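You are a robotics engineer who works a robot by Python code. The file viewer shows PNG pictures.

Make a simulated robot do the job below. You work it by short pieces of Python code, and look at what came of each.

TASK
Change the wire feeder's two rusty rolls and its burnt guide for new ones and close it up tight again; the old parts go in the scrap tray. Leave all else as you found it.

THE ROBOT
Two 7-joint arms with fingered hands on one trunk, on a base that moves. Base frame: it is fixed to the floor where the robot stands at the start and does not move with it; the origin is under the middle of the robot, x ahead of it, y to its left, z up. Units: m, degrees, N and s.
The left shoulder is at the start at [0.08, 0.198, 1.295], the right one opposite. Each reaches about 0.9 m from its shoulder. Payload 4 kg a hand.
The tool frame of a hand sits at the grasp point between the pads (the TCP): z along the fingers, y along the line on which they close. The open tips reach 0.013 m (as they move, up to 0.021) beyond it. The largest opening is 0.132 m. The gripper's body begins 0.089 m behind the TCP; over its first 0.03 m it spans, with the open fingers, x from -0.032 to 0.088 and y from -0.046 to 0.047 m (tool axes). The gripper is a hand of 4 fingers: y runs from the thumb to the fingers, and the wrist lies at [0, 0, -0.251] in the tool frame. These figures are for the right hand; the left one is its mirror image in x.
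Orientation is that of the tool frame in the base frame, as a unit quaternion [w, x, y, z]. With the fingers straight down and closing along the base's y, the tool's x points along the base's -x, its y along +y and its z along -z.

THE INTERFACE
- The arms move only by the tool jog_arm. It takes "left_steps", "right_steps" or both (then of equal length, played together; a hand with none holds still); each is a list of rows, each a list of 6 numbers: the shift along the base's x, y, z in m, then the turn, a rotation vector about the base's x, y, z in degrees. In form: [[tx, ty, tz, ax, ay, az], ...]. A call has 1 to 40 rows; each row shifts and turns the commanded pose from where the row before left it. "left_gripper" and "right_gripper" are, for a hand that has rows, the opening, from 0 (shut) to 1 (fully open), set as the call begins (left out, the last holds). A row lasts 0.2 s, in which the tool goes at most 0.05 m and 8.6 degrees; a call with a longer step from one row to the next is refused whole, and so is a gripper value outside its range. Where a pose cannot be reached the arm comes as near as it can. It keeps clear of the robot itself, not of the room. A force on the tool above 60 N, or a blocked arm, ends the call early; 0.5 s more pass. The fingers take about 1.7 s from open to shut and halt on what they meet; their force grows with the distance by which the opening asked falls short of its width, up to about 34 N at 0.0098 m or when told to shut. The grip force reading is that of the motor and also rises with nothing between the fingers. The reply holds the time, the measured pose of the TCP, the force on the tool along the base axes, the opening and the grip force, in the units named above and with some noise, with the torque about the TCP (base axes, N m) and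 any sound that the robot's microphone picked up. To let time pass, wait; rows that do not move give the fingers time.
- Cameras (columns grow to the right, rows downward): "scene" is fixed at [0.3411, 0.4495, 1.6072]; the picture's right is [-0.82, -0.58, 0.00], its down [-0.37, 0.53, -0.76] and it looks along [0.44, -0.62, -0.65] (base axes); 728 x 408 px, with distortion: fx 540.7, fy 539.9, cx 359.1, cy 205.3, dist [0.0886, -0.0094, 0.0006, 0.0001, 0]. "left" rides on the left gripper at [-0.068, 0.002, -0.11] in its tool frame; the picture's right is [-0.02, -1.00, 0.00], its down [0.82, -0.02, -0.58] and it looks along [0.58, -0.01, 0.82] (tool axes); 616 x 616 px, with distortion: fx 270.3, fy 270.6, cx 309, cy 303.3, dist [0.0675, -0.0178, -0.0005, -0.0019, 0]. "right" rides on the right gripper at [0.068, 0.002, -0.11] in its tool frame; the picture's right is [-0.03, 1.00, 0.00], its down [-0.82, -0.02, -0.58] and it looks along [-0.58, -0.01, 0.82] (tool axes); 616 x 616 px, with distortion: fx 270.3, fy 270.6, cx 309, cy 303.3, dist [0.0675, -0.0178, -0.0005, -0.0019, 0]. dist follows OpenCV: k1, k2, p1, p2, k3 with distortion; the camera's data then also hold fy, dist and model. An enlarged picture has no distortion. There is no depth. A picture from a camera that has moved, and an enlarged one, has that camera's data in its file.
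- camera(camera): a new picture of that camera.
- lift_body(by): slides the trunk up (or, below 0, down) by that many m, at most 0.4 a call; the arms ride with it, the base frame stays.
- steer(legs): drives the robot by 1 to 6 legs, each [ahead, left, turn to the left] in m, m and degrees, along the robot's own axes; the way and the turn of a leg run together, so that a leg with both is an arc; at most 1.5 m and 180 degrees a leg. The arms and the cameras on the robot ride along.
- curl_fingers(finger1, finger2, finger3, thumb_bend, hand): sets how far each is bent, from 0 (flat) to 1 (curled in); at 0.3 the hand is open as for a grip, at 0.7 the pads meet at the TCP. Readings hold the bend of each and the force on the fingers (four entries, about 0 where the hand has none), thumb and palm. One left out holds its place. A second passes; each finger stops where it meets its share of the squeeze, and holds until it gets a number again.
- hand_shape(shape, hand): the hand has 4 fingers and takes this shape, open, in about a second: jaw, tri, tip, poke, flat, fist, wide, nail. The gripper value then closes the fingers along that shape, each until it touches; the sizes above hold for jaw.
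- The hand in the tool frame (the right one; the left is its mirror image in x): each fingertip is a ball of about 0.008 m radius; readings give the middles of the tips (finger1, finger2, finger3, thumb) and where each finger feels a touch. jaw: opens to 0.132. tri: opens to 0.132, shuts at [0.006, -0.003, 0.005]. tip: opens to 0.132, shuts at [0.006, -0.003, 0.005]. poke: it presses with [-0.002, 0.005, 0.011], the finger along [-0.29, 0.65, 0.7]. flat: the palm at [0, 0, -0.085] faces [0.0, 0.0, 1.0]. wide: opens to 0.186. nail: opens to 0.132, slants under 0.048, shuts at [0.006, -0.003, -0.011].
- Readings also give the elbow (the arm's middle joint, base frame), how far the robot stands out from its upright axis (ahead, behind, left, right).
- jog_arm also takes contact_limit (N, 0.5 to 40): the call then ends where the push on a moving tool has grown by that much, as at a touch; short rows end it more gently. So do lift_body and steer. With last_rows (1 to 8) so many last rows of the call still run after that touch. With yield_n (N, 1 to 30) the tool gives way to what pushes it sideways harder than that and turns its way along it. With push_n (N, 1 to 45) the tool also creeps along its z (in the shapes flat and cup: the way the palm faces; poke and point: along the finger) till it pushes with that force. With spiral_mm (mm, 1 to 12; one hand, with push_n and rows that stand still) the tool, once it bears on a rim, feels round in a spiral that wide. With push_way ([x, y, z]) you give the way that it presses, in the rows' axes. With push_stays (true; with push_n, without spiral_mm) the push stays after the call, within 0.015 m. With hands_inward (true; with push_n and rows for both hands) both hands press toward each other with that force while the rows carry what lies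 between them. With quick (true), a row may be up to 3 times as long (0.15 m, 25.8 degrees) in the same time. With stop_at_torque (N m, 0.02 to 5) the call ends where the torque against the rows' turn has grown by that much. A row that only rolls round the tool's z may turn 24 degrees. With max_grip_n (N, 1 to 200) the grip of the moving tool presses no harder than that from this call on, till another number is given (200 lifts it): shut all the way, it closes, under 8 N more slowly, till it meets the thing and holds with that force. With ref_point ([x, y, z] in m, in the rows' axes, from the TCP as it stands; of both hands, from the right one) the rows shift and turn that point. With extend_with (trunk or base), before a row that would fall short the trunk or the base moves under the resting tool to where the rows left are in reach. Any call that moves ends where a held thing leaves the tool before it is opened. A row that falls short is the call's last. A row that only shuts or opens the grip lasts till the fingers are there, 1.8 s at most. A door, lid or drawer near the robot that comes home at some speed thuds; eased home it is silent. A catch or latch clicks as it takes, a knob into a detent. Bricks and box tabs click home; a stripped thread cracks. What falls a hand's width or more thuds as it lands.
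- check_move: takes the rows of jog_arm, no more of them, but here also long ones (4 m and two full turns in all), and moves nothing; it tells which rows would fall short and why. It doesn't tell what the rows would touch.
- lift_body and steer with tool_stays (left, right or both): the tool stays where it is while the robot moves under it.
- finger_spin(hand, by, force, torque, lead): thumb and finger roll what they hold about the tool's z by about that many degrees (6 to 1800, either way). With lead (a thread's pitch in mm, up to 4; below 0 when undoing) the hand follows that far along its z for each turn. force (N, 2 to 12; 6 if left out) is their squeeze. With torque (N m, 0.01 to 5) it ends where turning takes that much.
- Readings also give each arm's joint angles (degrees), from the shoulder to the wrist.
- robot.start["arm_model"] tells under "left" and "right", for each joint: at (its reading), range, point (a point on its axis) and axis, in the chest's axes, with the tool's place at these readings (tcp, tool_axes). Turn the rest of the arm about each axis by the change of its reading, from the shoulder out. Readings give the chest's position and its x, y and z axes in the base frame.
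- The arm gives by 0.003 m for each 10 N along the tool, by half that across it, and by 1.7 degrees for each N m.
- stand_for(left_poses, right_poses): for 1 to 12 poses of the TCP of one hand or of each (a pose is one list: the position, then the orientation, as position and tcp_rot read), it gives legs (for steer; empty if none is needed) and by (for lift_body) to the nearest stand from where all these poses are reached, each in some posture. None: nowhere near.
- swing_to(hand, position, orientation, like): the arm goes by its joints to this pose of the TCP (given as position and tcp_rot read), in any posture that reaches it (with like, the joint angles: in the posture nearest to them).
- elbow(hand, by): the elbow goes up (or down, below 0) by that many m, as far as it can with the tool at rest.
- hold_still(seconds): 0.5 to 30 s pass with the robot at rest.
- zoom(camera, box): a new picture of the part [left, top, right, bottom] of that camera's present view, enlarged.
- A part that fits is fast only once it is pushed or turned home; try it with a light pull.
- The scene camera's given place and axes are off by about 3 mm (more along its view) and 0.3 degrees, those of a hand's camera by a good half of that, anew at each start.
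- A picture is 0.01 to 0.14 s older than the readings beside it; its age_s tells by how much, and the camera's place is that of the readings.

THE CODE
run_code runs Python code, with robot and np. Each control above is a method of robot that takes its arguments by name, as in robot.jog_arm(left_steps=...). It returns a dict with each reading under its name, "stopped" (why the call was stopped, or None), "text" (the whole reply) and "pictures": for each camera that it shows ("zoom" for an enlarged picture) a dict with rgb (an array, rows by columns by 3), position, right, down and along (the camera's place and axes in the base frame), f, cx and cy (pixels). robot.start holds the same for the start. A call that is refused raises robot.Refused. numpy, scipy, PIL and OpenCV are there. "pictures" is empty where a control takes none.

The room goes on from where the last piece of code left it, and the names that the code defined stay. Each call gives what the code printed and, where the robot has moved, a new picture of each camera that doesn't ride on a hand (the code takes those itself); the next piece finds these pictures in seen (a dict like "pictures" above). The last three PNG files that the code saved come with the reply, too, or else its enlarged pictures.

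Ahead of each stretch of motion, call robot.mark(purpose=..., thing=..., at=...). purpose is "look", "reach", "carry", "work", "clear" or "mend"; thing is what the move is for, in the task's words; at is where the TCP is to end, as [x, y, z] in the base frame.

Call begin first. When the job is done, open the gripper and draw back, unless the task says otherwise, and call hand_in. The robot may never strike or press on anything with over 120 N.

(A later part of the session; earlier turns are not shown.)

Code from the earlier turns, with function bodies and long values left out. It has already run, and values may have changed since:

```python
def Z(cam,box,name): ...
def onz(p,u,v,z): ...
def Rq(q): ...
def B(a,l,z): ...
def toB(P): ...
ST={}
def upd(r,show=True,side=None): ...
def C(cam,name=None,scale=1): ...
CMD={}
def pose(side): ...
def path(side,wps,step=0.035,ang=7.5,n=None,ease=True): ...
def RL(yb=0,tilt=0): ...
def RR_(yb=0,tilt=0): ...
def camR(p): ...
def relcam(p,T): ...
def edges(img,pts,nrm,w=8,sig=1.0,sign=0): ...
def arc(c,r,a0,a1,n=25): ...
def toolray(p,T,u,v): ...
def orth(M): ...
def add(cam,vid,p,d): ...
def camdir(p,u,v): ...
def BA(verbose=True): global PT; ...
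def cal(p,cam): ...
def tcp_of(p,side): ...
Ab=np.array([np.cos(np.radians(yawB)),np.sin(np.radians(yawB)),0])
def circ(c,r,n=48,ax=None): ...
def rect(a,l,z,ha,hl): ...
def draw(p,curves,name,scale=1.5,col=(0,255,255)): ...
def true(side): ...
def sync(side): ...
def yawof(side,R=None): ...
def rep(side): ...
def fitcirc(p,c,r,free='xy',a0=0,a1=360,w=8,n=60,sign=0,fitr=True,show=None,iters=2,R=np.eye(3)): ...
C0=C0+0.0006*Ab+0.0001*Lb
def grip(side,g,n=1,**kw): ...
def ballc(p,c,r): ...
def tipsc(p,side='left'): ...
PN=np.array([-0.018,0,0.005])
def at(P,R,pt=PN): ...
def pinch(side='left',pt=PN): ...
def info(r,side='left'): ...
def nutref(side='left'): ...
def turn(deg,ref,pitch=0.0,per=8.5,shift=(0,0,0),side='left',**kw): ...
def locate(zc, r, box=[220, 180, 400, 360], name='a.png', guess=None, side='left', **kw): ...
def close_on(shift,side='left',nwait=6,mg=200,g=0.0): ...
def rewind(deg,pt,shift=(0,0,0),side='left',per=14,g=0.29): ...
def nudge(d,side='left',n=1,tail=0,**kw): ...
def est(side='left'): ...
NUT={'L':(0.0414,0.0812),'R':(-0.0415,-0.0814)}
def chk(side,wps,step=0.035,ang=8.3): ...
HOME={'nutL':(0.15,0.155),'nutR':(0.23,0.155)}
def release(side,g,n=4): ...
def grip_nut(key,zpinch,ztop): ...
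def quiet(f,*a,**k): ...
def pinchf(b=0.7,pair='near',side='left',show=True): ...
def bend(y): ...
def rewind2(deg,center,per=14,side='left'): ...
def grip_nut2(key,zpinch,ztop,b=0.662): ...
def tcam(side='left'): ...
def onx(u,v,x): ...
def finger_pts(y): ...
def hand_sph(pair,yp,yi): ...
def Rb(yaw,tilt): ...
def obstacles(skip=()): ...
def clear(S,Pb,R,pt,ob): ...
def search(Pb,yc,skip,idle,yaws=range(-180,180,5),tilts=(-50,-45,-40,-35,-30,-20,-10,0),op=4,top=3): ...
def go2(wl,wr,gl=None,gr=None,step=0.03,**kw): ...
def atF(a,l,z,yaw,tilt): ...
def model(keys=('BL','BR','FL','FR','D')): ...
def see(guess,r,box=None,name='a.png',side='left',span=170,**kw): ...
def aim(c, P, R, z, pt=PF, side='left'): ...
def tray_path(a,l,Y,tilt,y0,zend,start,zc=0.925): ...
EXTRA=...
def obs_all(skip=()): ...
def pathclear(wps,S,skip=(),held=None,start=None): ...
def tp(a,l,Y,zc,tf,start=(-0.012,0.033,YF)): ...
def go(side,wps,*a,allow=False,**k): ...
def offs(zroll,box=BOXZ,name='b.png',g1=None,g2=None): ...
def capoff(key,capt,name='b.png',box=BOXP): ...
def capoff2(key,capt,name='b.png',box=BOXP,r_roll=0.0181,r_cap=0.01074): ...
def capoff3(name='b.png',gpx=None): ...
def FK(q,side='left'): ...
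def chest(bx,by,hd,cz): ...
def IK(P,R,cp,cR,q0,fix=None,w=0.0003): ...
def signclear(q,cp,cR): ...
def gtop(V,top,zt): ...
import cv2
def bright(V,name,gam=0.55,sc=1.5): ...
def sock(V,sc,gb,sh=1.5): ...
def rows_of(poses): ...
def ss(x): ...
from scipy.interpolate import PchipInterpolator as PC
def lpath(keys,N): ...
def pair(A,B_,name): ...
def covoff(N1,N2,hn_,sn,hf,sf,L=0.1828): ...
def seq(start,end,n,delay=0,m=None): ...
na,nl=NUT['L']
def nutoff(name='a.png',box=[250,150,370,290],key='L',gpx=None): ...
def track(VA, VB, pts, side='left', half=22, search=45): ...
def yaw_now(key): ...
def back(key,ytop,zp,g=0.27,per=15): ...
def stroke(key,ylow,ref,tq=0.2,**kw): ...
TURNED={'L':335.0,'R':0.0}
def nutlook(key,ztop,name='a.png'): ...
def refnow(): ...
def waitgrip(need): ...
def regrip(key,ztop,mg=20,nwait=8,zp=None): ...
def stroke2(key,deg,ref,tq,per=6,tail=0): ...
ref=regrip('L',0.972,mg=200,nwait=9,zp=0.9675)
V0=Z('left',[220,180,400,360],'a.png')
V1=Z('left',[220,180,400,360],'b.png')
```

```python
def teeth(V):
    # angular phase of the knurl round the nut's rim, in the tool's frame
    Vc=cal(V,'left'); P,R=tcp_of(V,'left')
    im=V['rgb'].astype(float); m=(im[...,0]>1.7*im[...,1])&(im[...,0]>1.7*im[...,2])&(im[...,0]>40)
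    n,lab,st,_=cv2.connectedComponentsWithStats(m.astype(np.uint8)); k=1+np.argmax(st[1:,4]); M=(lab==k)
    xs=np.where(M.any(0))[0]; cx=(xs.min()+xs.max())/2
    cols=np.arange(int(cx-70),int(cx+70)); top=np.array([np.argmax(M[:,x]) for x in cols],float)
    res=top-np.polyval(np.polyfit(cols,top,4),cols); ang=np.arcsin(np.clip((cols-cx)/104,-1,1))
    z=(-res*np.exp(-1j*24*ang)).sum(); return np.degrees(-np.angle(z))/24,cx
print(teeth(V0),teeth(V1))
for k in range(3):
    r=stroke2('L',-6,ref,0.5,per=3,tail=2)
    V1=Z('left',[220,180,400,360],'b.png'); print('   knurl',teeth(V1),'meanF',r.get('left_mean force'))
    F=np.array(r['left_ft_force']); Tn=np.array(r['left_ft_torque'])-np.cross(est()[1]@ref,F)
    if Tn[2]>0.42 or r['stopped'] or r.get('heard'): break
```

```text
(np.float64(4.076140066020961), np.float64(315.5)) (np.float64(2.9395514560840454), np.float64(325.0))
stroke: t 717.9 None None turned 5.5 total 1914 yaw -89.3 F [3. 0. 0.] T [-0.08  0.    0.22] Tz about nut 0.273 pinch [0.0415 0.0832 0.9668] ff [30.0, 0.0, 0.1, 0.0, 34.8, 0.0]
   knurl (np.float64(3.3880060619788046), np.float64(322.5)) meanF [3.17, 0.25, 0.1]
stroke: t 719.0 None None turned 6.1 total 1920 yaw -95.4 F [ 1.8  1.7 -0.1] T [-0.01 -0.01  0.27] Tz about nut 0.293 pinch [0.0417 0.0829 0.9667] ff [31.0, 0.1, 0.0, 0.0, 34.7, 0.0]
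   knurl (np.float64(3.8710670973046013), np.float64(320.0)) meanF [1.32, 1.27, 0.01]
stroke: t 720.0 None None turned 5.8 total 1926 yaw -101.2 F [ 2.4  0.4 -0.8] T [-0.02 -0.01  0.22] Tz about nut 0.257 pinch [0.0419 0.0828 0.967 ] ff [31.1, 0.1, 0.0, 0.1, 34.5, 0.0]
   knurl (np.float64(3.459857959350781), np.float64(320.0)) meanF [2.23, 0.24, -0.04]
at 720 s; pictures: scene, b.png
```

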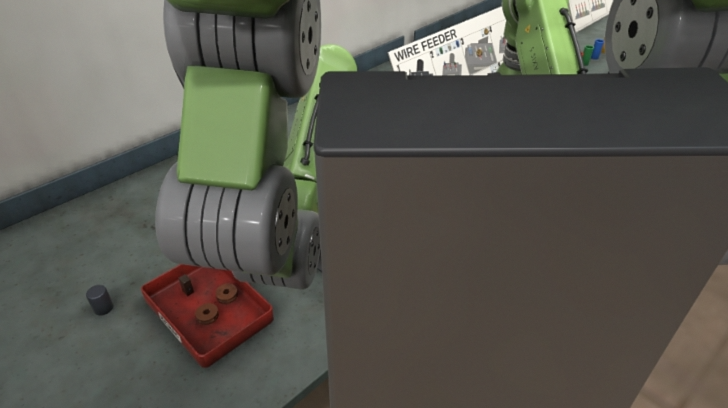

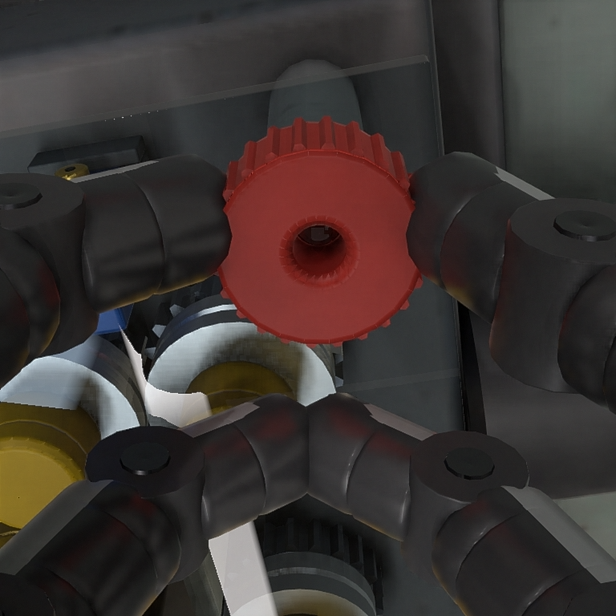

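```python
def tq(ref):
    F=np.array(ST.get('left_mean force',ST['left_ft_force'])); return (np.array(ST['left_ft_torque'])-np.cross(est()[1]@ref,F))[2]
for k in range(3):
    r=stroke2('L',-13,ref,0.3,per=4.4,tail=2)
    V1=Z('left',[220,180,400,360],'b.png'); ph=teeth(V1)[0]; print('   knurl',ph,'tq',tq(ref))
    if tq(ref)>0.42 or r['stopped'] or r.get('heard') or abs(ph-3.5)>2: break
```

```text
stroke: t 721.1 None None turned 13.4 total 1939 yaw -114.6 F [ 6.7  3.1 -0.3] T [-0.02 -0.04  0.15] Tz about nut 0.217 pinch [0.0431 0.0842 0.9666] ff [27.8, 0.0, 0.0, 0.0, 33.4, 0.0]
   knurl -7.150244693789546 tq 0.20118160286752385
at 721 s; pictures: scene, b.png
```

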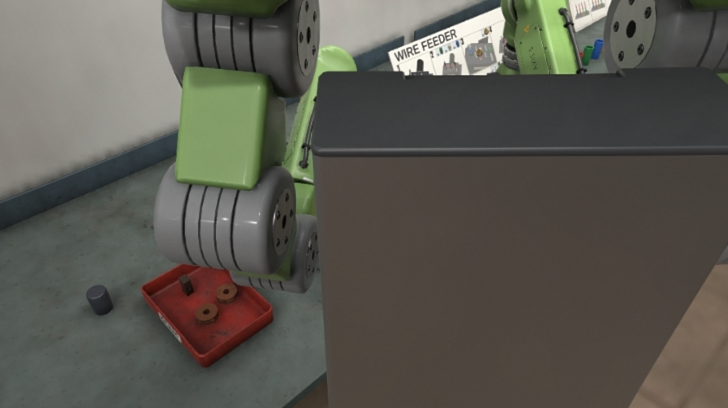

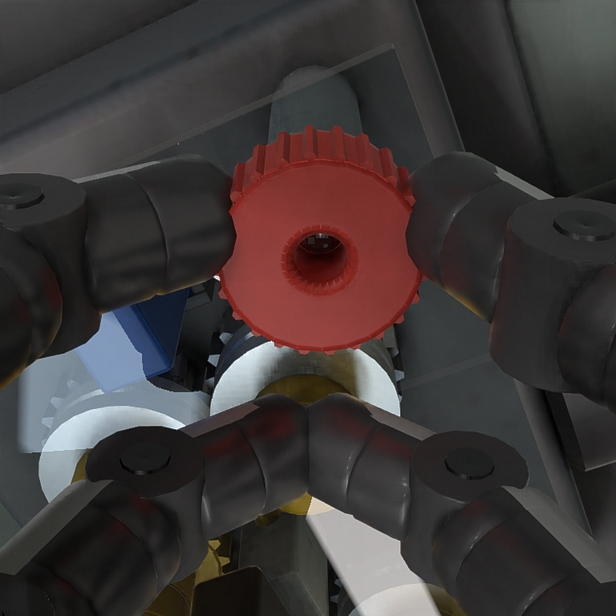

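```python
r=upd(robot.jog_arm(left_steps=[[0]*6]*2,left_gripper=0.27),False); print(r['stopped'])
CMD['left']=est()
ref=regrip('L',0.971,mg=200,nwait=9,zp=0.9668)
V1=Z('left',[220,180,400,360],'b.png'); print('knurl',teeth(V1),ST['left_fingertips'],ST['left_ft_torque'],toB(est()[0]+est()[1]@PN))
```

```text
None
  nut [0.0431 0.0815 0.971 ] in tool [-0.0151 -0.0007  0.0003] w 219
  grip: corr [-0.0004 -0.002   0.    ] ff [30.0, 0.0, 0.1, 0.0, 30.9, 0.0] F [-0.4, -3.2, 0.4] touch [[-0.0195, 0.0117, 0.0042], None, None, [-0.0189, -0.0139, 0.0031]]
knurl (np.float64(7.001962655633669), np.float64(328.0)) [[-0.0173, 0.0174, 0.0044], [0.0181, 0.0058, 0.0049], [0.0177, -0.0023, 0.0044], [-0.0178, -0.0182, 0.0048]] [-0.03, 0.04, -0.02] [0.0406 0.0791 0.9672]
at 726 s; pictures: scene, a.png, b.png
```

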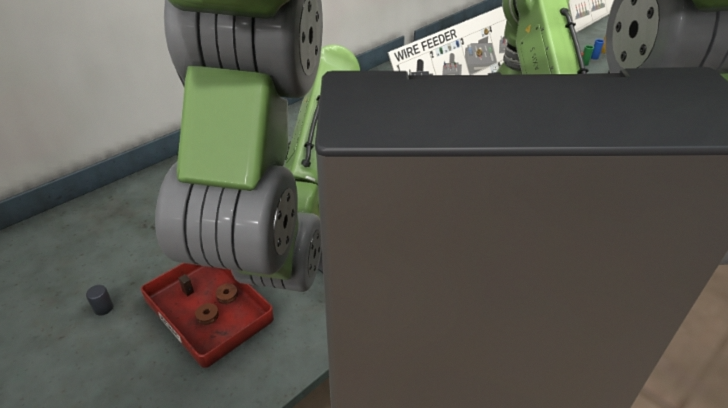

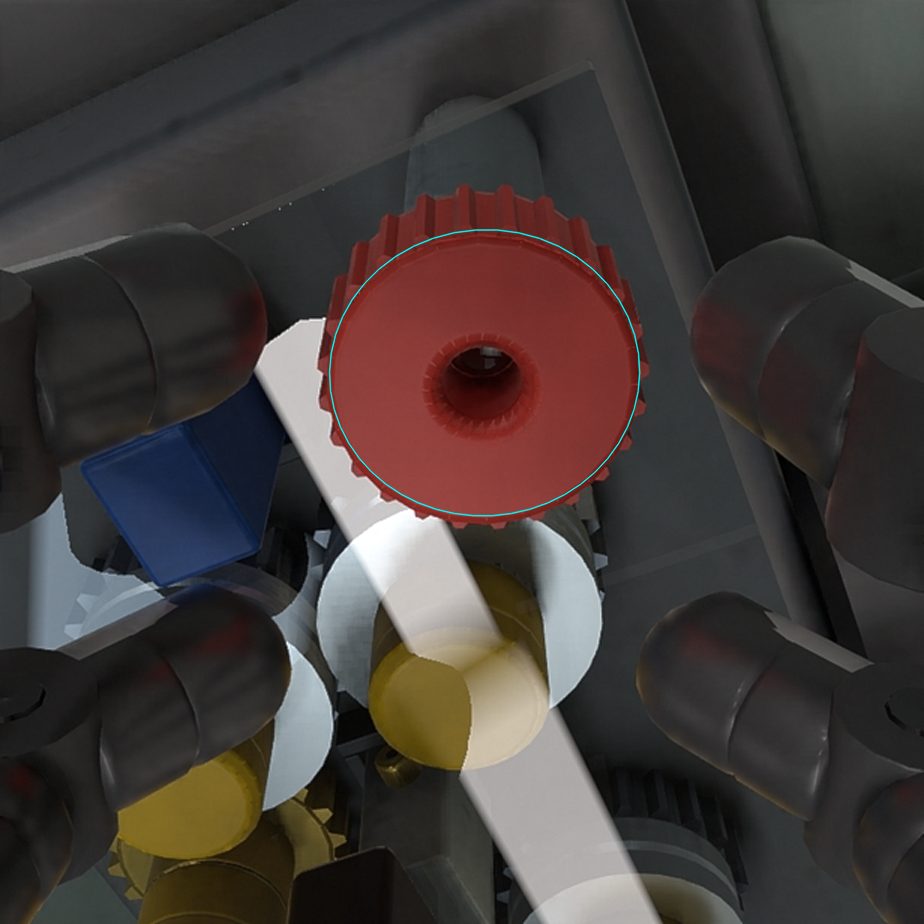

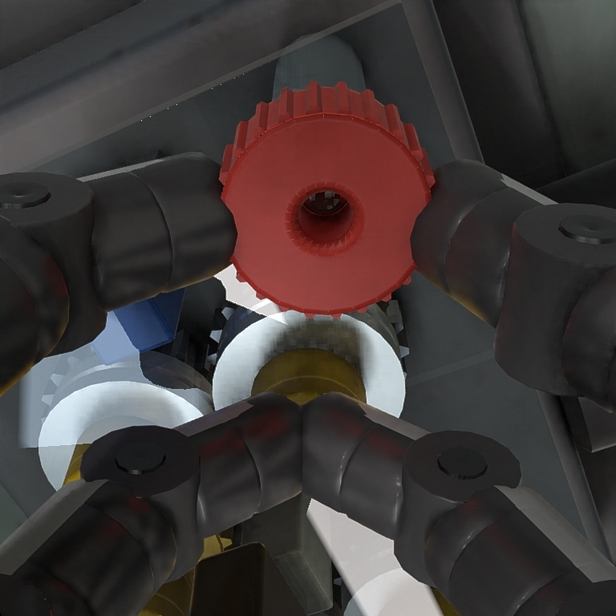

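```python
def nutstate(name='b.png'):
    V=Z('left',[220,180,400,360],name); Vc=cal(V,'left'); P,R=tcp_of(V,'left')
    im=V['rgb'].astype(float); m=(im[...,0]>1.7*im[...,1])&(im[...,0]>1.7*im[...,2])&(im[...,0]>40)
    n,lab,st,_=cv2.connectedComponentsWithStats(cv2.morphologyEx(m.astype(np.uint8),cv2.MORPH_OPEN,np.ones((7,7),np.uint8)))
    k=1+np.argmax(st[1:,4]); x,y,w,h=st[k,:4]
    cy=y+h/2; ph,cx=teeth(V); xoff=(cy-213)/7.4   # mm along the tool's x from the pinch line
    return ph,cx,cy,xoff,R
print(nutstate()[:4])
R=est()[1]; r=nudge(-0.0013*R[:,0]*[1,1,0],n=1,tail=1); print(nutstate()[:4],ST['left_ft_force'])
ref=np.array([-0.018,-0.0008,0.005])
for k in range(4):
    r=stroke2('L',-5,ref,0.5,per=2.5,tail=2)
    s=nutstate(); print('   knurl %.1f cx %.0f cy %.0f xoff %.1f'%s[:4],'tq %.3f'%tq(ref))
    if tq(ref)>0.45 or r['stopped'] or r.get('heard') or abs(s[3])>2.5: break
```

```text
(np.float64(-7.401845611298737), np.float64(327.0), np.float64(199.5), np.float64(-1.8243243243243243))
t 726.9 stopped: None base [0.484, 0.0782, -54.3] chest z 1.412
  left pos [ 0.8155 -0.1384  0.9729] B [0.0328 0.0629 0.9729] zax [-0.0027  0.0009 -1.    ] F [-1.5, -2.2, 0.3] T [-0.01, 0.04, 0.02] w 0.014 gf 33.8 q [-10.9, -37.5, 60.3, 90.3, 61.2, -149.2, -88.8]
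  >> ["left joints allow a turn about the tool's z of: [90.0, -280.0]", 'stops so far: 5, the hardest at 65 N']
(np.float64(7.356568982708205), np.float64(326.5), np.float64(200.0), np.float64(-1.7567567567567566)) [-1.5, -2.2, 0.3]
stroke: t 727.9 None None turned 4.8 total 1944 yaw -119.5 F [-3.7 -3.3  0.2] T [-0.01  0.07  0.26] Tz about nut 0.251 pinch [0.0399 0.0789 0.9678] ff [33.5, 0.1, 0.0, 0.1, 30.3, 0.0]
   knurl 4.4 cx 322 cy 198 xoff -2.0 tq 0.243
stroke: t 728.9 None None turned 4.9 total 1949 yaw -124.4 F [-1.6 -2.9  0.2] T [-0.04  0.03  0.15] Tz about nut 0.169 pinch [0.0408 0.0795 0.9671] ff [31.6, 0.0, 0.1, 0.0, 32.9, 0.0]
   knurl -2.0 cx 326 cy 203 xoff -1.4 tq 0.171
stroke: t 730.2 None None turned 4.7 total 1954 yaw -129.1 F [-1.  -2.6  0.5] T [-0.03  0.06  0.27] Tz about nut 0.296 pinch [0.0395 0.0797 0.9666] ff [32.8, 0.0, 0.1, 0.0, 33.2, 0.1]
   knurl -5.2 cx 326 cy 203 xoff -1.4 tq 0.284
stroke: t 731.5 None None turned 5.0 total 1959 yaw -134.1 F [-4.2 -3.1 -0.4] T [-0.04  0.05  0.3 ] Tz about nut 0.306 pinch [0.04   0.0804 0.9666] ff [33.4, 0.0, 0.0, 0.2, 33.0, 0.1]
   knurl -5.4 cx 324 cy 205 xoff -1.1 tq 0.305
at 732 s; pictures: scene, b.png
```

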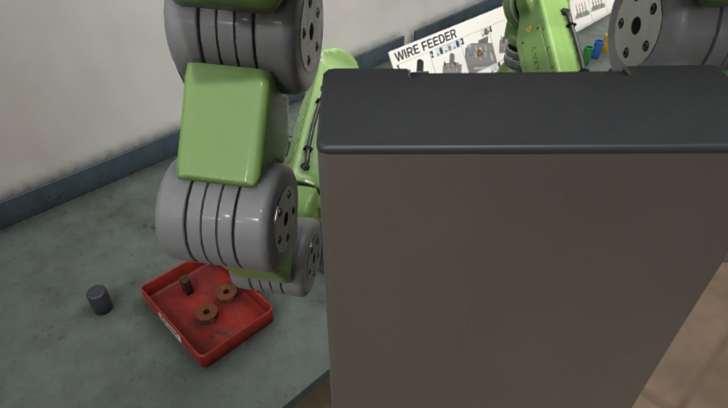

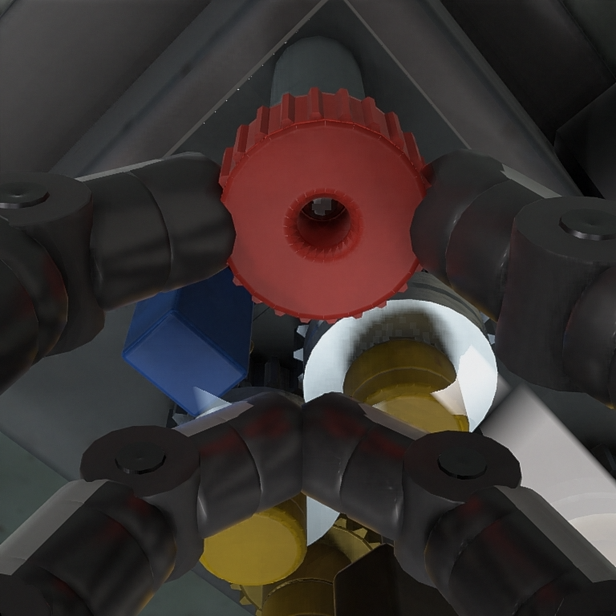

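```python
ref=np.array([-0.0186,-0.0006,0.005])
for k in range(4):
    r=stroke2('L',-6,ref,0.5,per=3,tail=1)
    s=nutstate(); print('   knurl %.1f cx %.0f cy %.0f xoff %.1f'%s[:4],'tq %.3f'%tq(ref))
    if tq(ref)>0.5 or r['stopped'] or r.get('heard') or abs(s[3])>2.7: break
VR=Z('right',[285,410,355,480],'c.png')
```

```text
stroke: t 732.6 None None turned 5.8 total 1965 yaw -139.9 F [-3.8  0.   0.2] T [-0.01  0.04  0.4 ] Tz about nut 0.367 pinch [0.0404 0.0799 0.9677] ff [34.7, 0.0, 0.0, 0.1, 32.0, 0.0]
   knurl -6.9 cx 324 cy 204 xoff -1.3 tq 0.367
stroke: t 733.7 None None turned 6.2 total 1971 yaw -146.1 F [-1.8 -0.6 -0.8] T [0.01 0.02 0.39] Tz about nut 0.388 pinch [0.0401 0.0809 0.9675] ff [34.0, 0.0, 0.1, 0.0, 32.7, 0.0]
   knurl -6.7 cx 326 cy 206 xoff -0.9 tq 0.388
stroke: t 734.8 None None turned 6.2 total 1977 yaw -152.3 F [-6.6 -2.2 -0.8] T [0.01 0.06 0.26] Tz about nut 0.267 pinch [0.0391 0.08   0.9674] ff [32.3, 0.0, 0.0, 0.0, 29.6, 0.1]
   knurl 5.1 cx 325 cy 194 xoff -2.5 tq 0.267
stroke: t 735.9 None None turned 5.8 total 1983 yaw -158.1 F [-7.9 -2.   0.4] T [0.   0.08 0.35] Tz about nut 0.363 pinch [0.0376 0.0809 0.9668] ff [33.8, 0.0, 0.0, 0.0, 30.4, 0.0]
   knurl 0.9 cx 325 cy 192 xoff -2.9 tq 0.363
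at 736 s; pictures: scene, b.png, c.png
```

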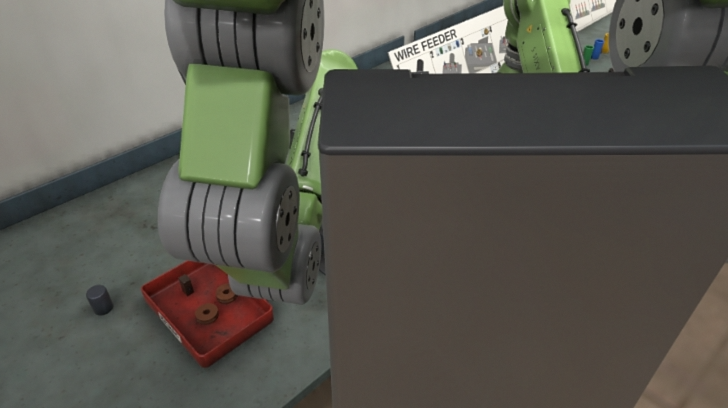

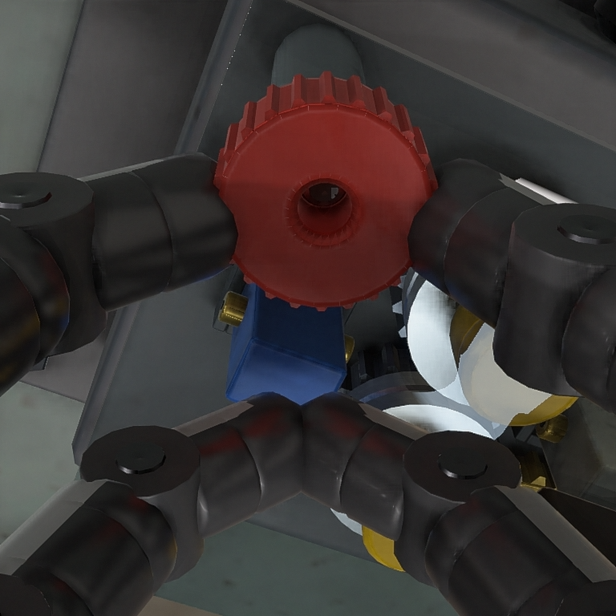

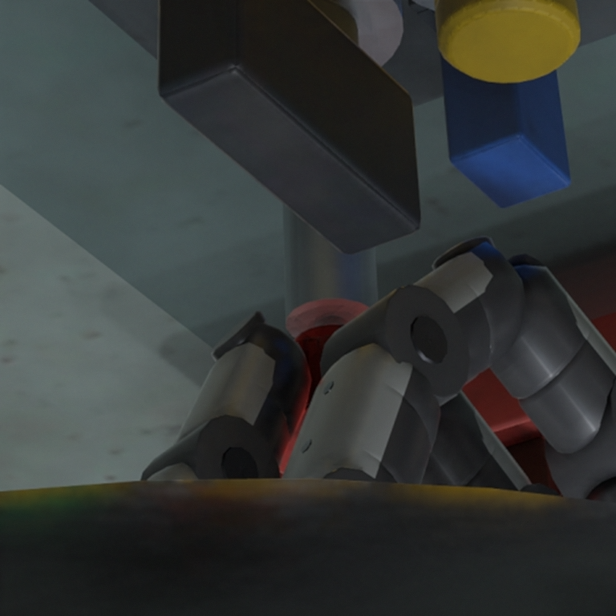

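```python
robot.mark(purpose='clear',thing='first red nut, tight on its stud',at=list(map(float,est()[0]+[0,0,0.03])))
r=upd(robot.jog_arm(left_steps=[[0]*6]*2,left_gripper=0.29),False); print(r['stopped'])
CMD['left']=est(); pl0=toB(CMD['left'][0]+CMD['left'][1]@PN); y0=yaw_now('L'); hn=HOME['nutR']; print(pl0,y0)
V=Z('left',[220,180,400,360],'b.png')
PLs=lpath([(0,*pl0,y0,0),(3,pl0[0]+0.001,pl0[1],0.993,y0+3,0),(8,0.125,0.075,0.997,y0+44,0),(15,0.215,0.115,0.945,y0+102,0),(24,hn[0],0.155,0.90,y0+177,0),(36,hn[0],hn[1],0.884,118,0)],36)
rl=rows_of(PLs)
print(max(np.linalg.norm(x[:3]) for x in rl),max(np.linalg.norm(x[3:]) for x in rl))
EXTRA['nutLon']=(na,nl,0.0137,0.972)
print(sorted(pathclear(PLs[1:],hand_sph('near',27,27)))[:4])
t=robot.check_move(left_steps=rl)['text']; print(t[:200])
cp=np.array(ST['chest position']); cR=np.array(ST['chest axes']).T; q=np.array(ST['left_joint angles']); out=[]
for P,R in PLs[1:]:
    q,e=IK(P,R,cp,cR,q); out.append((int(q[0]),int(q[1])))
print(out)
```

```text
None
[0.0382 0.0812 0.9663] -157.55992010809547
0.02507845381414523 10.291710125112722
[(4.3, 'nutLon'), (6.1, 'nutLon'), (12.6, 'nutLon'), (14.5, 'nutR')]
every row is in reach
left fingertips at the last pose, as now bent (base frame): [[1.054, -0.071, 0.886], [1.044, -0.036, 0.885], [0.993, -0.051, 0.885], [1.003, -0.087, 0.886]]
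[(-11, -37), (-11, -39), (-11, -40), (-10, -39), (-8, -37), (-5, -34), (-2, -30), (0, -27), (1, -24), (4, -21), (6, -18), (9, -16), (11, -13), (13, -12), (14, -11), (15, -11), (16, -11), (18, -11), (19, -12), (20, -12), (21, -12), (22, -13), (22, -13), (23, -14), (23, -15), (24, -16), (24, -17), (24, -17), (24, -18), (25, -19), (25, -20), (25, -21), (25, -22), (24, -23), (24, -24), (24, -25)]
at 738 s; pictures: scene, b.png
```

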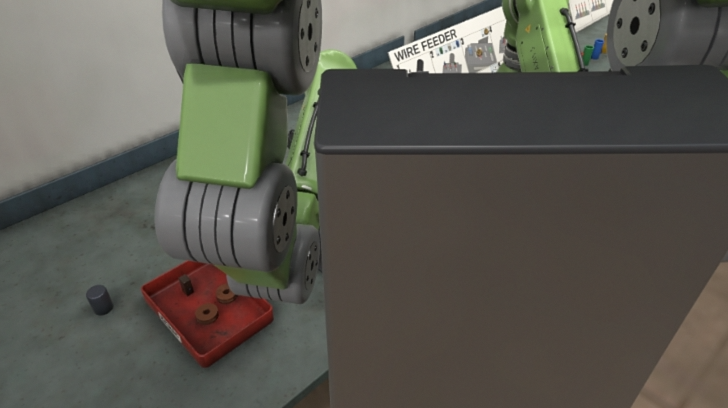

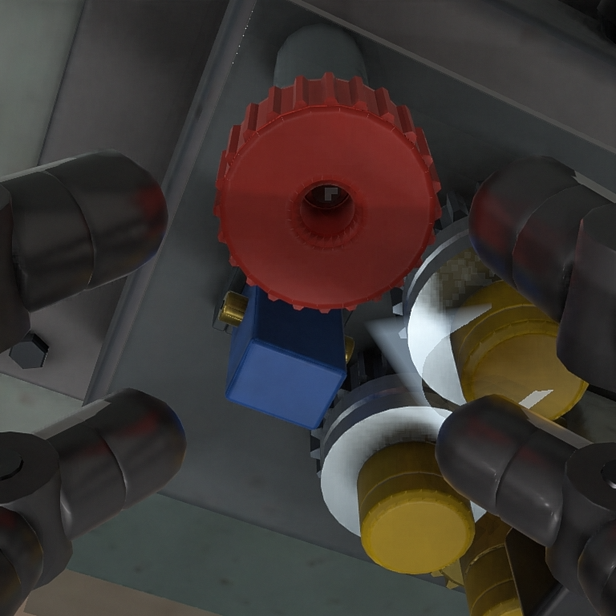

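```python
def lpath2(keys,N,y0,y1,i0=0):
    k=np.array(keys,float); f=PC(k[:,0],k[:,1:]); out=[CMD['left']]
    for i in range(1,N+1):
        a,l,z=f(i); out.append(at(B(a,l,z),RL(y0+(y1-y0)*np.clip((i-i0)/(N-i0),0,1),0),PN))
    return out
PLs=lpath2([(0,*pl0),(3,pl0[0]+0.001,pl0[1],0.993),(8,0.125,0.075,0.997),(15,0.215,0.115,0.945),(24,hn[0],0.155,0.90),(36,hn[0],hn[1],0.884)],36,y0,118,i0=2)
rl=rows_of(PLs); print(max(np.linalg.norm(x[3:]) for x in rl))
t=robot.check_move(left_steps=rl)['text']; print(t[:100])
if t.startswith('every'):
    robot.mark(purpose='reach',thing='second red nut',at=list(map(float,at(B(hn[0],hn[1],0.861),RL(118,0),PN)[0])))
    r=upd(robot.jog_arm(left_steps=rl,left_gripper=0.29),True,'left'); print(r['stopped'])
    CMD['left']=est()
    c,V=locate(0.8655,0.0128,guess=B(hn[0],hn[1],0.8655))
    VR=Z('right',[235,325,385,475],'c.png')
```

```text
8.10470353259108
every row is in reach
left fingertips at the last pose, as now bent (base frame): [[1.054, -0.071, 0
t 745.9 stopped: None base [0.484, 0.0783, -54.3] chest z 1.4161
  left pos [ 1.0237 -0.061   0.8912] B [0.2232 0.1773 0.8912] zax [-0.002 -0.006 -1.   ] F [0.2, 0.6, 0.3] T [0.03, 0.0, 0.04] w 0.0388 gf 0.1 q [25.0, -27.1, 75.9, 40.6, 35.0, -108.3, 80.1]
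None
  circle B [0.228  0.1586 0.8655] tool [-0.0168 -0.003   0.0244] r 0.0129 res 0.00015
at 746 s; pictures: scene, a.png, c.png
```

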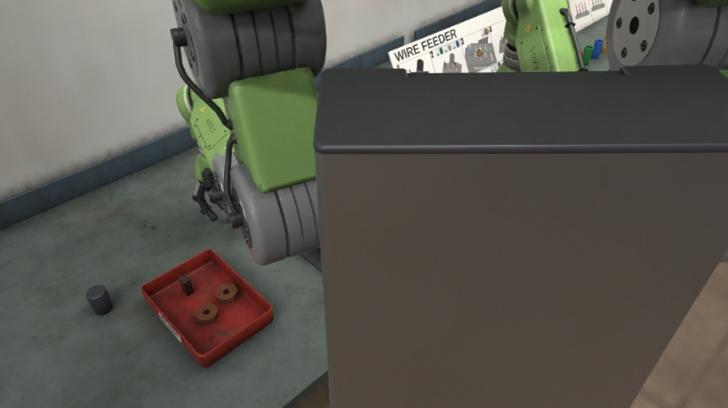

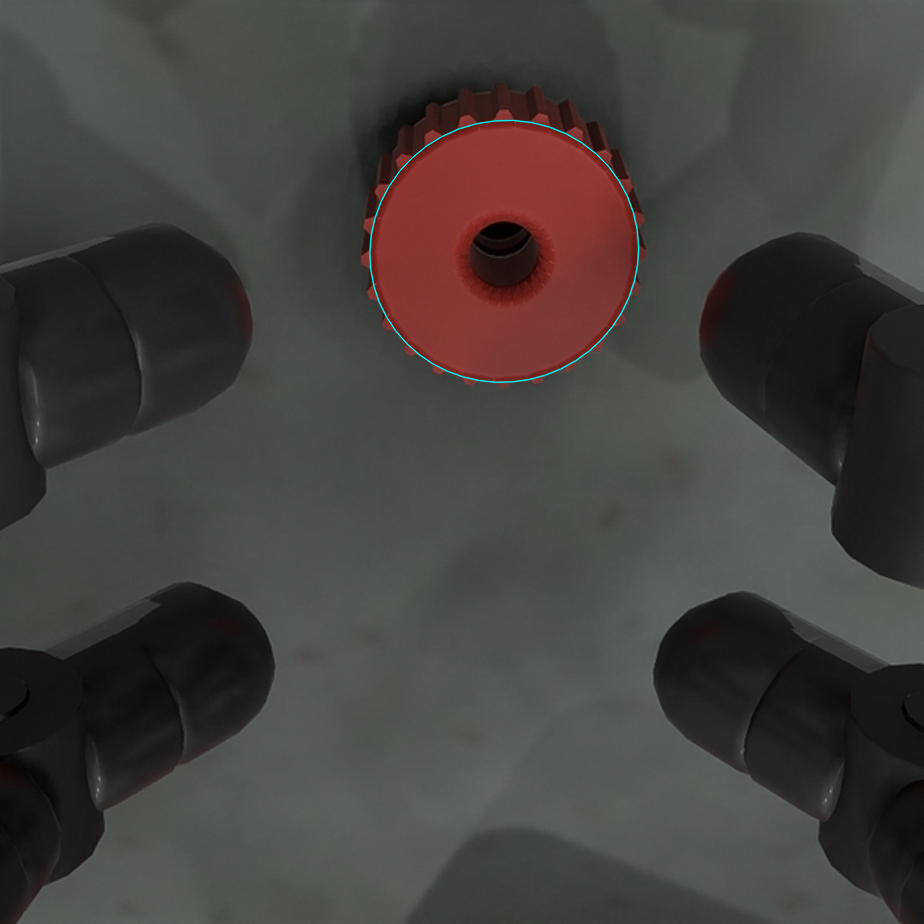

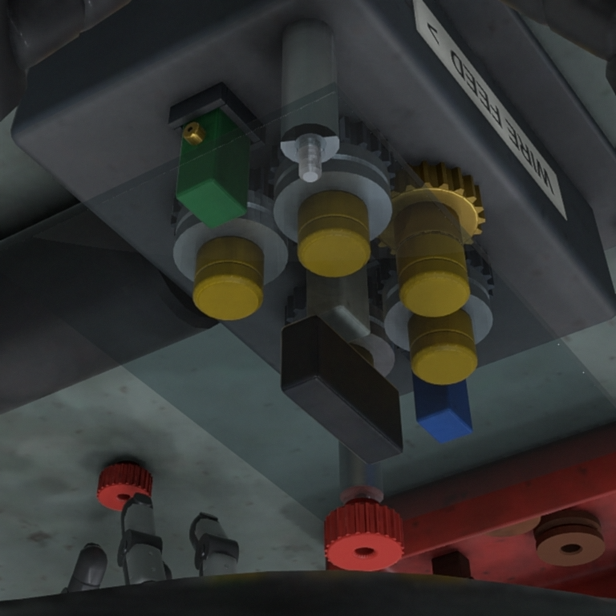

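```python
P,R=tcp_of(V,'left')
d=aim(c,P,R,0.8615,pt=PN); d[:2]*=0.75
r=nudge(d,n=4,tail=1)
c,V=locate(0.8655,0.0128,guess=c); P,R=tcp_of(V,'left'); pe=est()[0]+est()[1]@PN; print(toB(P+R@PN),toB(pe))
d=(c-(P+R@PN))*[0.6,0.6,0]; d[2]=np.clip(0.6*(0.8612-pe[2]),-0.002,0.002); print(d)
if np.linalg.norm(d[:2])<0.002 and not r['stopped']:
    r=close_on(d,nwait=8,mg=20); waitgrip(12)
    c,V=locate(0.8655,0.0128,guess=c,name='b.png'); P,R=tcp_of(V,'left'); print(R.T@(c-P),toB(est()[0]+est()[1]@PN))
```

```text
t 747.0 stopped: None base [0.484, 0.0783, -54.3] chest z 1.4121
  left pos [ 1.0221 -0.0597  0.8678] B [0.2213 0.1783 0.8678] zax [-0.002 -0.006 -1.   ] F [0.4, -0.1, 0.4] T [0.01, 0.0, -0.01] w 0.0388 gf 0.2 q [25.0, -26.0, 72.0, 41.4, 33.8, -105.6, 78.6]
  >> ["left joints allow a turn about the tool's z of: [260.0, -100.0]", 'stops so far: 5, the hardest at 65 N']
  circle B [0.2277 0.16   0.8655] tool [-0.0191 -0.0007  0.0015] r 0.0129 res 0.00009
[0.2278 0.1613 0.862 ] [0.2286 0.1617 0.8624]
[-0.0002 -0.0007 -0.0007]
t 749.3 stopped: None base [0.484, 0.0783, -54.3] chest z 1.4121
  left pos [ 1.0204 -0.0599  0.8661] B [0.2197 0.1778 0.8661] zax [-0.002 -0.006 -1.   ] F [1.1, 0.4, -0.2] T [-0.03, 0.01, 0.0] w 0.0112 gf 20.1 q [24.9, -26.0, 71.9, 41.4, 33.7, -105.4, 78.6]
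  w 0.0112 gf 20.1 ff [5.9, 0.0, 0.1, 0.0, 5.9, 0.0] bend [0.62, 0.71, 0.71, 0.65] meanF [-0.06, -0.01, 0.15] F [1.1, 0.4, -0.2] T [-0.03, 0.01, 0.0]
  tips [[-0.0174, 0.0209, 0.0055], [0.0182, 0.006, 0.0042], [0.018, -0.0059, 0.0049], [-0.0189, -0.017, 0.0047]] touch [[-0.0187, 0.0147, 0.005], None, None, [-0.0194, -0.011, 0.0047]]
  circle B [0.2297 0.1596 0.8655] tool [-0.0193  0.001  -0.0009] r 0.0134 res 0.00042
[-0.0193  0.001  -0.0009] [0.228  0.161  0.8603]
at 750 s; pictures: scene, a.png, b.png
```

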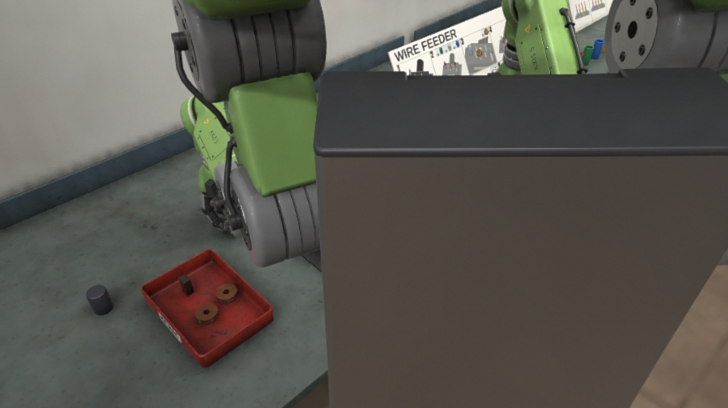

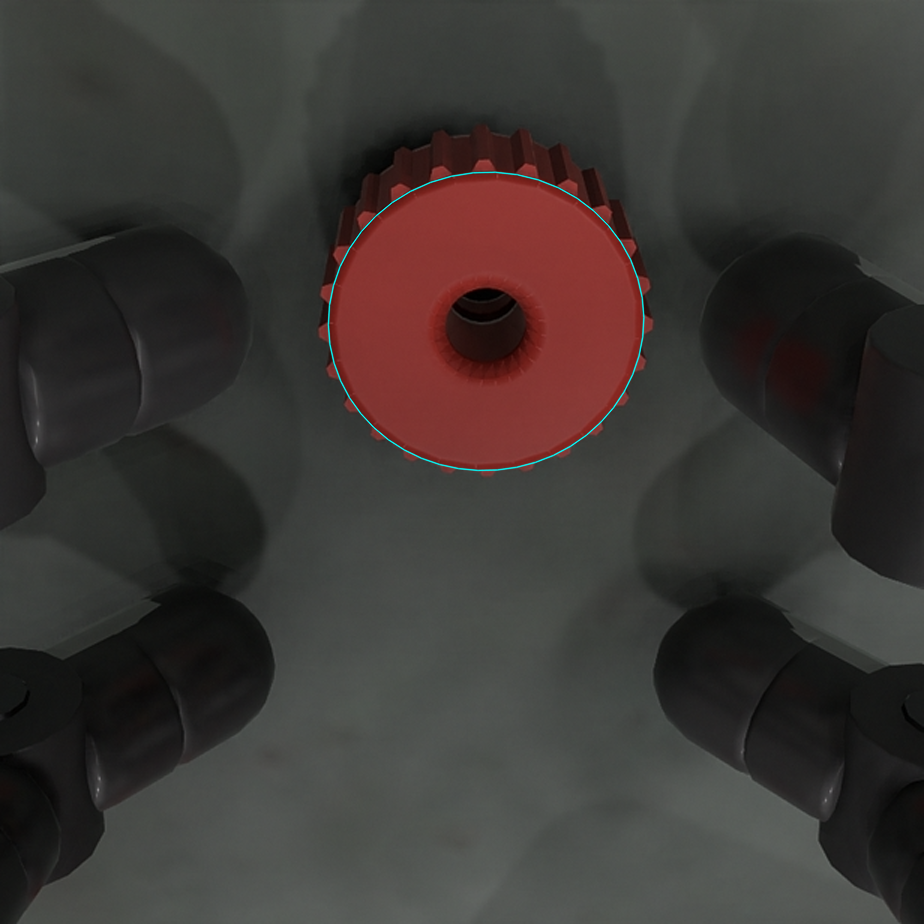

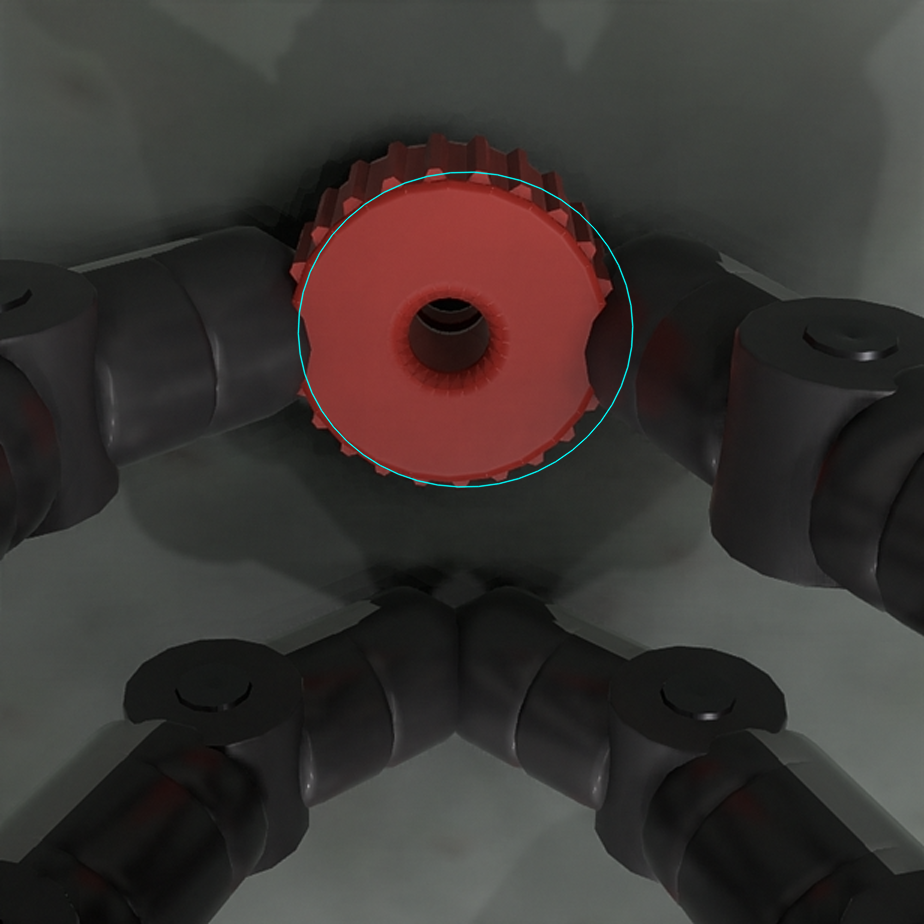

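```python
Vc=cal(V,'left'); P,R=tcp_of(V,'left'); o=np.array(Vc['position'])
c2,r2,e2,_=fitcirc(Vc,onz(Vc,451/1.5,330/1.5,0.8655),0.0128,w=6,iters=3); c2s=o+(c2-o)*0.0128/r2
NT=R.T@(c2s-P); NUP=R.T@np.array([0,0,1.]); print(NT,r2,R.T@(c2-P),ST['left_finger forces'])
EXTRA.pop('nutR',None)
CMD['left']=est(); pl0=toB(CMD['left'][0]+CMD['left'][1]@PN); na,nl=NUT['R']
PLs=lpath2([(0,*pl0),(2,pl0[0],pl0[1]-0.002,0.878),(6,0.21,0.085,0.945),(10,0.135,-0.025,1.0),(14,0.03,-0.085,1.008),(18,na,nl,1.004)],18,118,124)
rl=rows_of(PLs)+[[0]*6]
print(max(np.linalg.norm(x[:3]) for x in rl))
print(pathclear(PLs[1:],hand_sph('near',20,5),held=np.array([[*(PN+[0,0,0.002]),0.014]])))
t=robot.check_move(left_steps=rl)['text']; print(t[:200])
print([k for k in (obs_all(()) if isinstance(obs_all(()),dict) else [o_[0] for o_ in obs_all(())])])
print(toB(est('right')[0]),yawof('right',est('right')[1]))
```

```text
[-0.0193  0.0024 -0.0012] 0.012838961202019952 [-0.0191  0.0024 -0.0009] [18.3, 0.0, 0.0, 0.0, 18.4, 0.0]
0.039675630857591744
[(-4.6, 'table'), (3.3, 'table'), (13.7, 'table'), (27.9, 'table'), (45.6, 'table'), (54.9, 'motor'), (48.0, 'motor'), (48.0, 'motor'), (52.7, 'motor'), (64.9, 'motor'), (72.3, 'motor'), (57.9, 'capBR'), (53.7, 'capBR'), (52.2, 'guideG'), (47.1, 'studR'), (36.1, 'studR'), (26.9, 'studR'), (23.0, 'studR')]
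every row is in reach
left fingertips at the last pose, as now bent (base frame): [[0.733, -0.26, 1.006], [0.706, -0.233, 1.004], [0.697, -0.237, 1.004], [0.702, -0.275, 1.006]]
Traceback (most recent call last):
  File "code200", line 11, in <module>
    print([k for k in (obs_all(()) if isinstance(obs_all(()),dict) else [o_[0] for o_ in obs_all(())])])
                                                                         ~~^^^
KeyError: 0
at 750 s; pictures: scene
```

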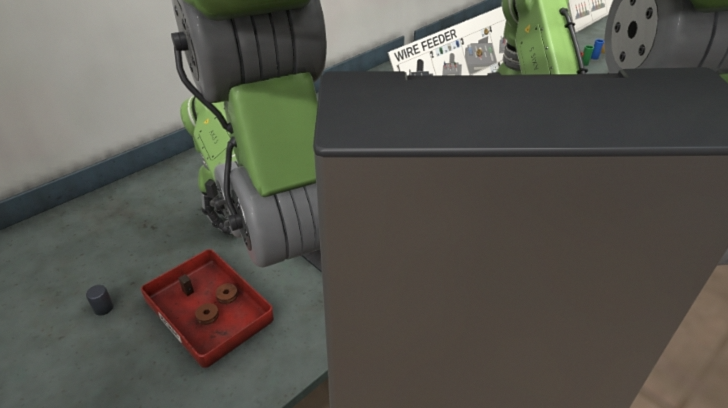

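```python
robot.mark(purpose='carry',thing='second red nut onto the front-right stud',at=list(map(float,at(B(na,nl,0.9725),RL(124,0),PN)[0])))
r=upd(robot.jog_arm(left_steps=rl),True,'left'); print(r['stopped'],r.get("left joints allow a turn about the tool's z of"))
CMD['left']=est()
c1,P,R=nutoff(key='R')
VA=Z('left',[200,100,420,320],'b.png')
VR=Z('right',[265,335,355,425],'c.png')
```

```text
t 753.9 stopped: None base [0.484, 0.0783, -54.3] chest z 1.3852
  left pos [ 0.7096 -0.2523  1.0097] B [-0.0503 -0.0685  1.0097] zax [ 0.     -0.0072 -1.    ] F [0.1, 0.2, -0.7] T [0.02, -0.04, 0.0] w 0.0119 gf 19.7 q [-33.5, -32.8, 96.2, 44.7, 52.2, -137.7, 163.4]
None [350.0, -10.0]
  post [-0.0418 -0.0821  0.9515] r 0.0080  nut top [-0.0379 -0.0836  1.0104] r 0.0128 [-0.038  -0.0835  1.0103]  by tool [-0.0375 -0.0836  1.0104] 
  diff [-0.0043  0.0015 -0.0589] axis [-0.0022  0.0033  1.    ]
at 754 s; pictures: scene, a.png, b.png, c.png
```

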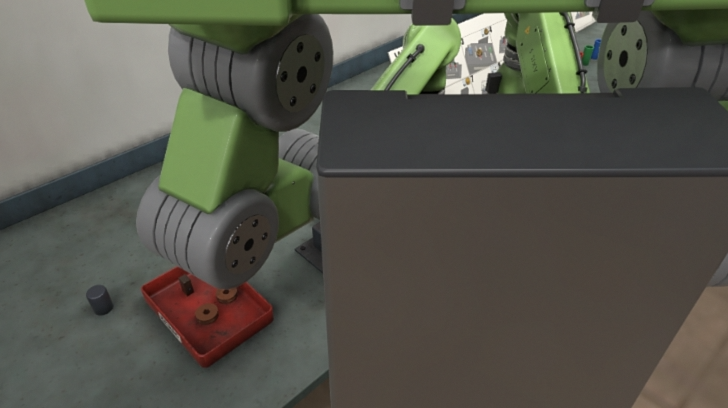

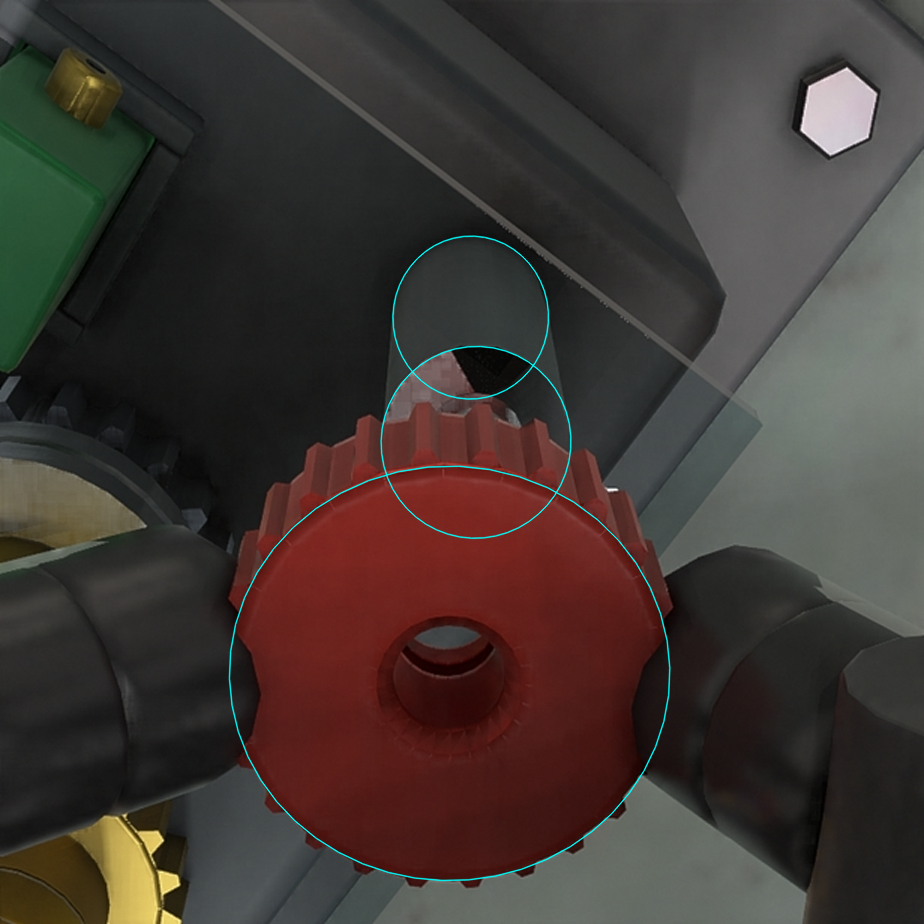

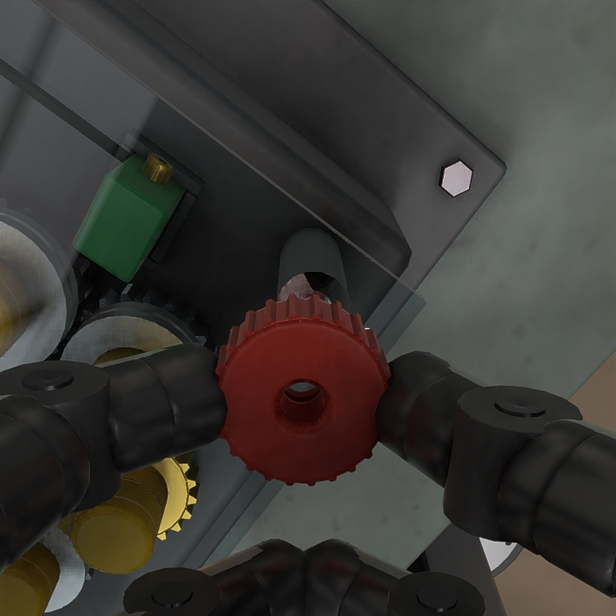

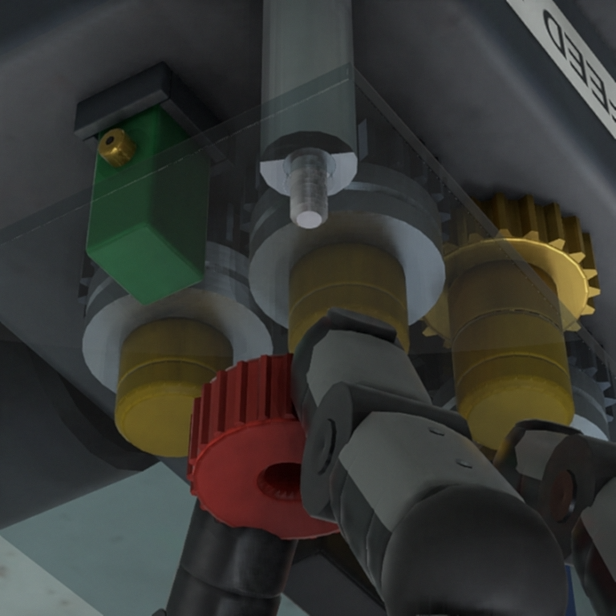

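```python
POST=c1.copy(); Vc0=cal(VA,'left'); LM=[onz(Vc0,456,178,0.858),onz(Vc0,157,168,0.925),onz(Vc0,408,258,0.906)]
d=(c1-(P+R@NT)+0.0003*Ab)*0.85; d[2]=0.9845-(est()[0]+est()[1]@NT)[2]
r=nudge(d,n=4,tail=1)
VB=Z('left',[200,100,420,320],'a.png'); P,R=tcp_of(VB,'left')
t=track(VA,VB,LM); print([toB(x) for x in LM],t)
print('post now',toB(POST)[:2]+np.median(t[:,:2],axis=0),'nut',toB(P+R@NT),'axis',R@NUP)
VR=Z('right',[275,345,345,415],'c.png')
```

```text
t 754.9 stopped: None base [0.484, 0.0783, -54.3] chest z 1.3825
  left pos [ 0.7047 -0.251   0.9825] B [-0.0554 -0.0682  0.9825] zax [ 0.0039 -0.005  -1.    ] F [-0.7, 0.8, 0.3] T [-0.02, 0.01, -0.02] w 0.0119 gf 19.5 q [-34.2, -32.9, 91.6, 47.3, 49.6, -133.9, 161.4]
  >> ["left joints allow a turn about the tool's z of: [350.0, -10.0]", 'stops so far: 5, the hardest at 65 N']
[array([-0.0709, -0.1181,  0.858 ]), array([ 0.0002, -0.0814,  0.925 ]), array([-0.0624, -0.0971,  0.906 ])] [[-0.0013 -0.001   0.9951]
 [-0.001  -0.001   0.6178]
 [-0.001  -0.0013  0.9631]]
post now [-0.0428 -0.0831] nut [-0.0435 -0.0837  0.9825] axis [0.001  0.0003 1.    ]
at 755 s; pictures: scene, a.png, c.png
```

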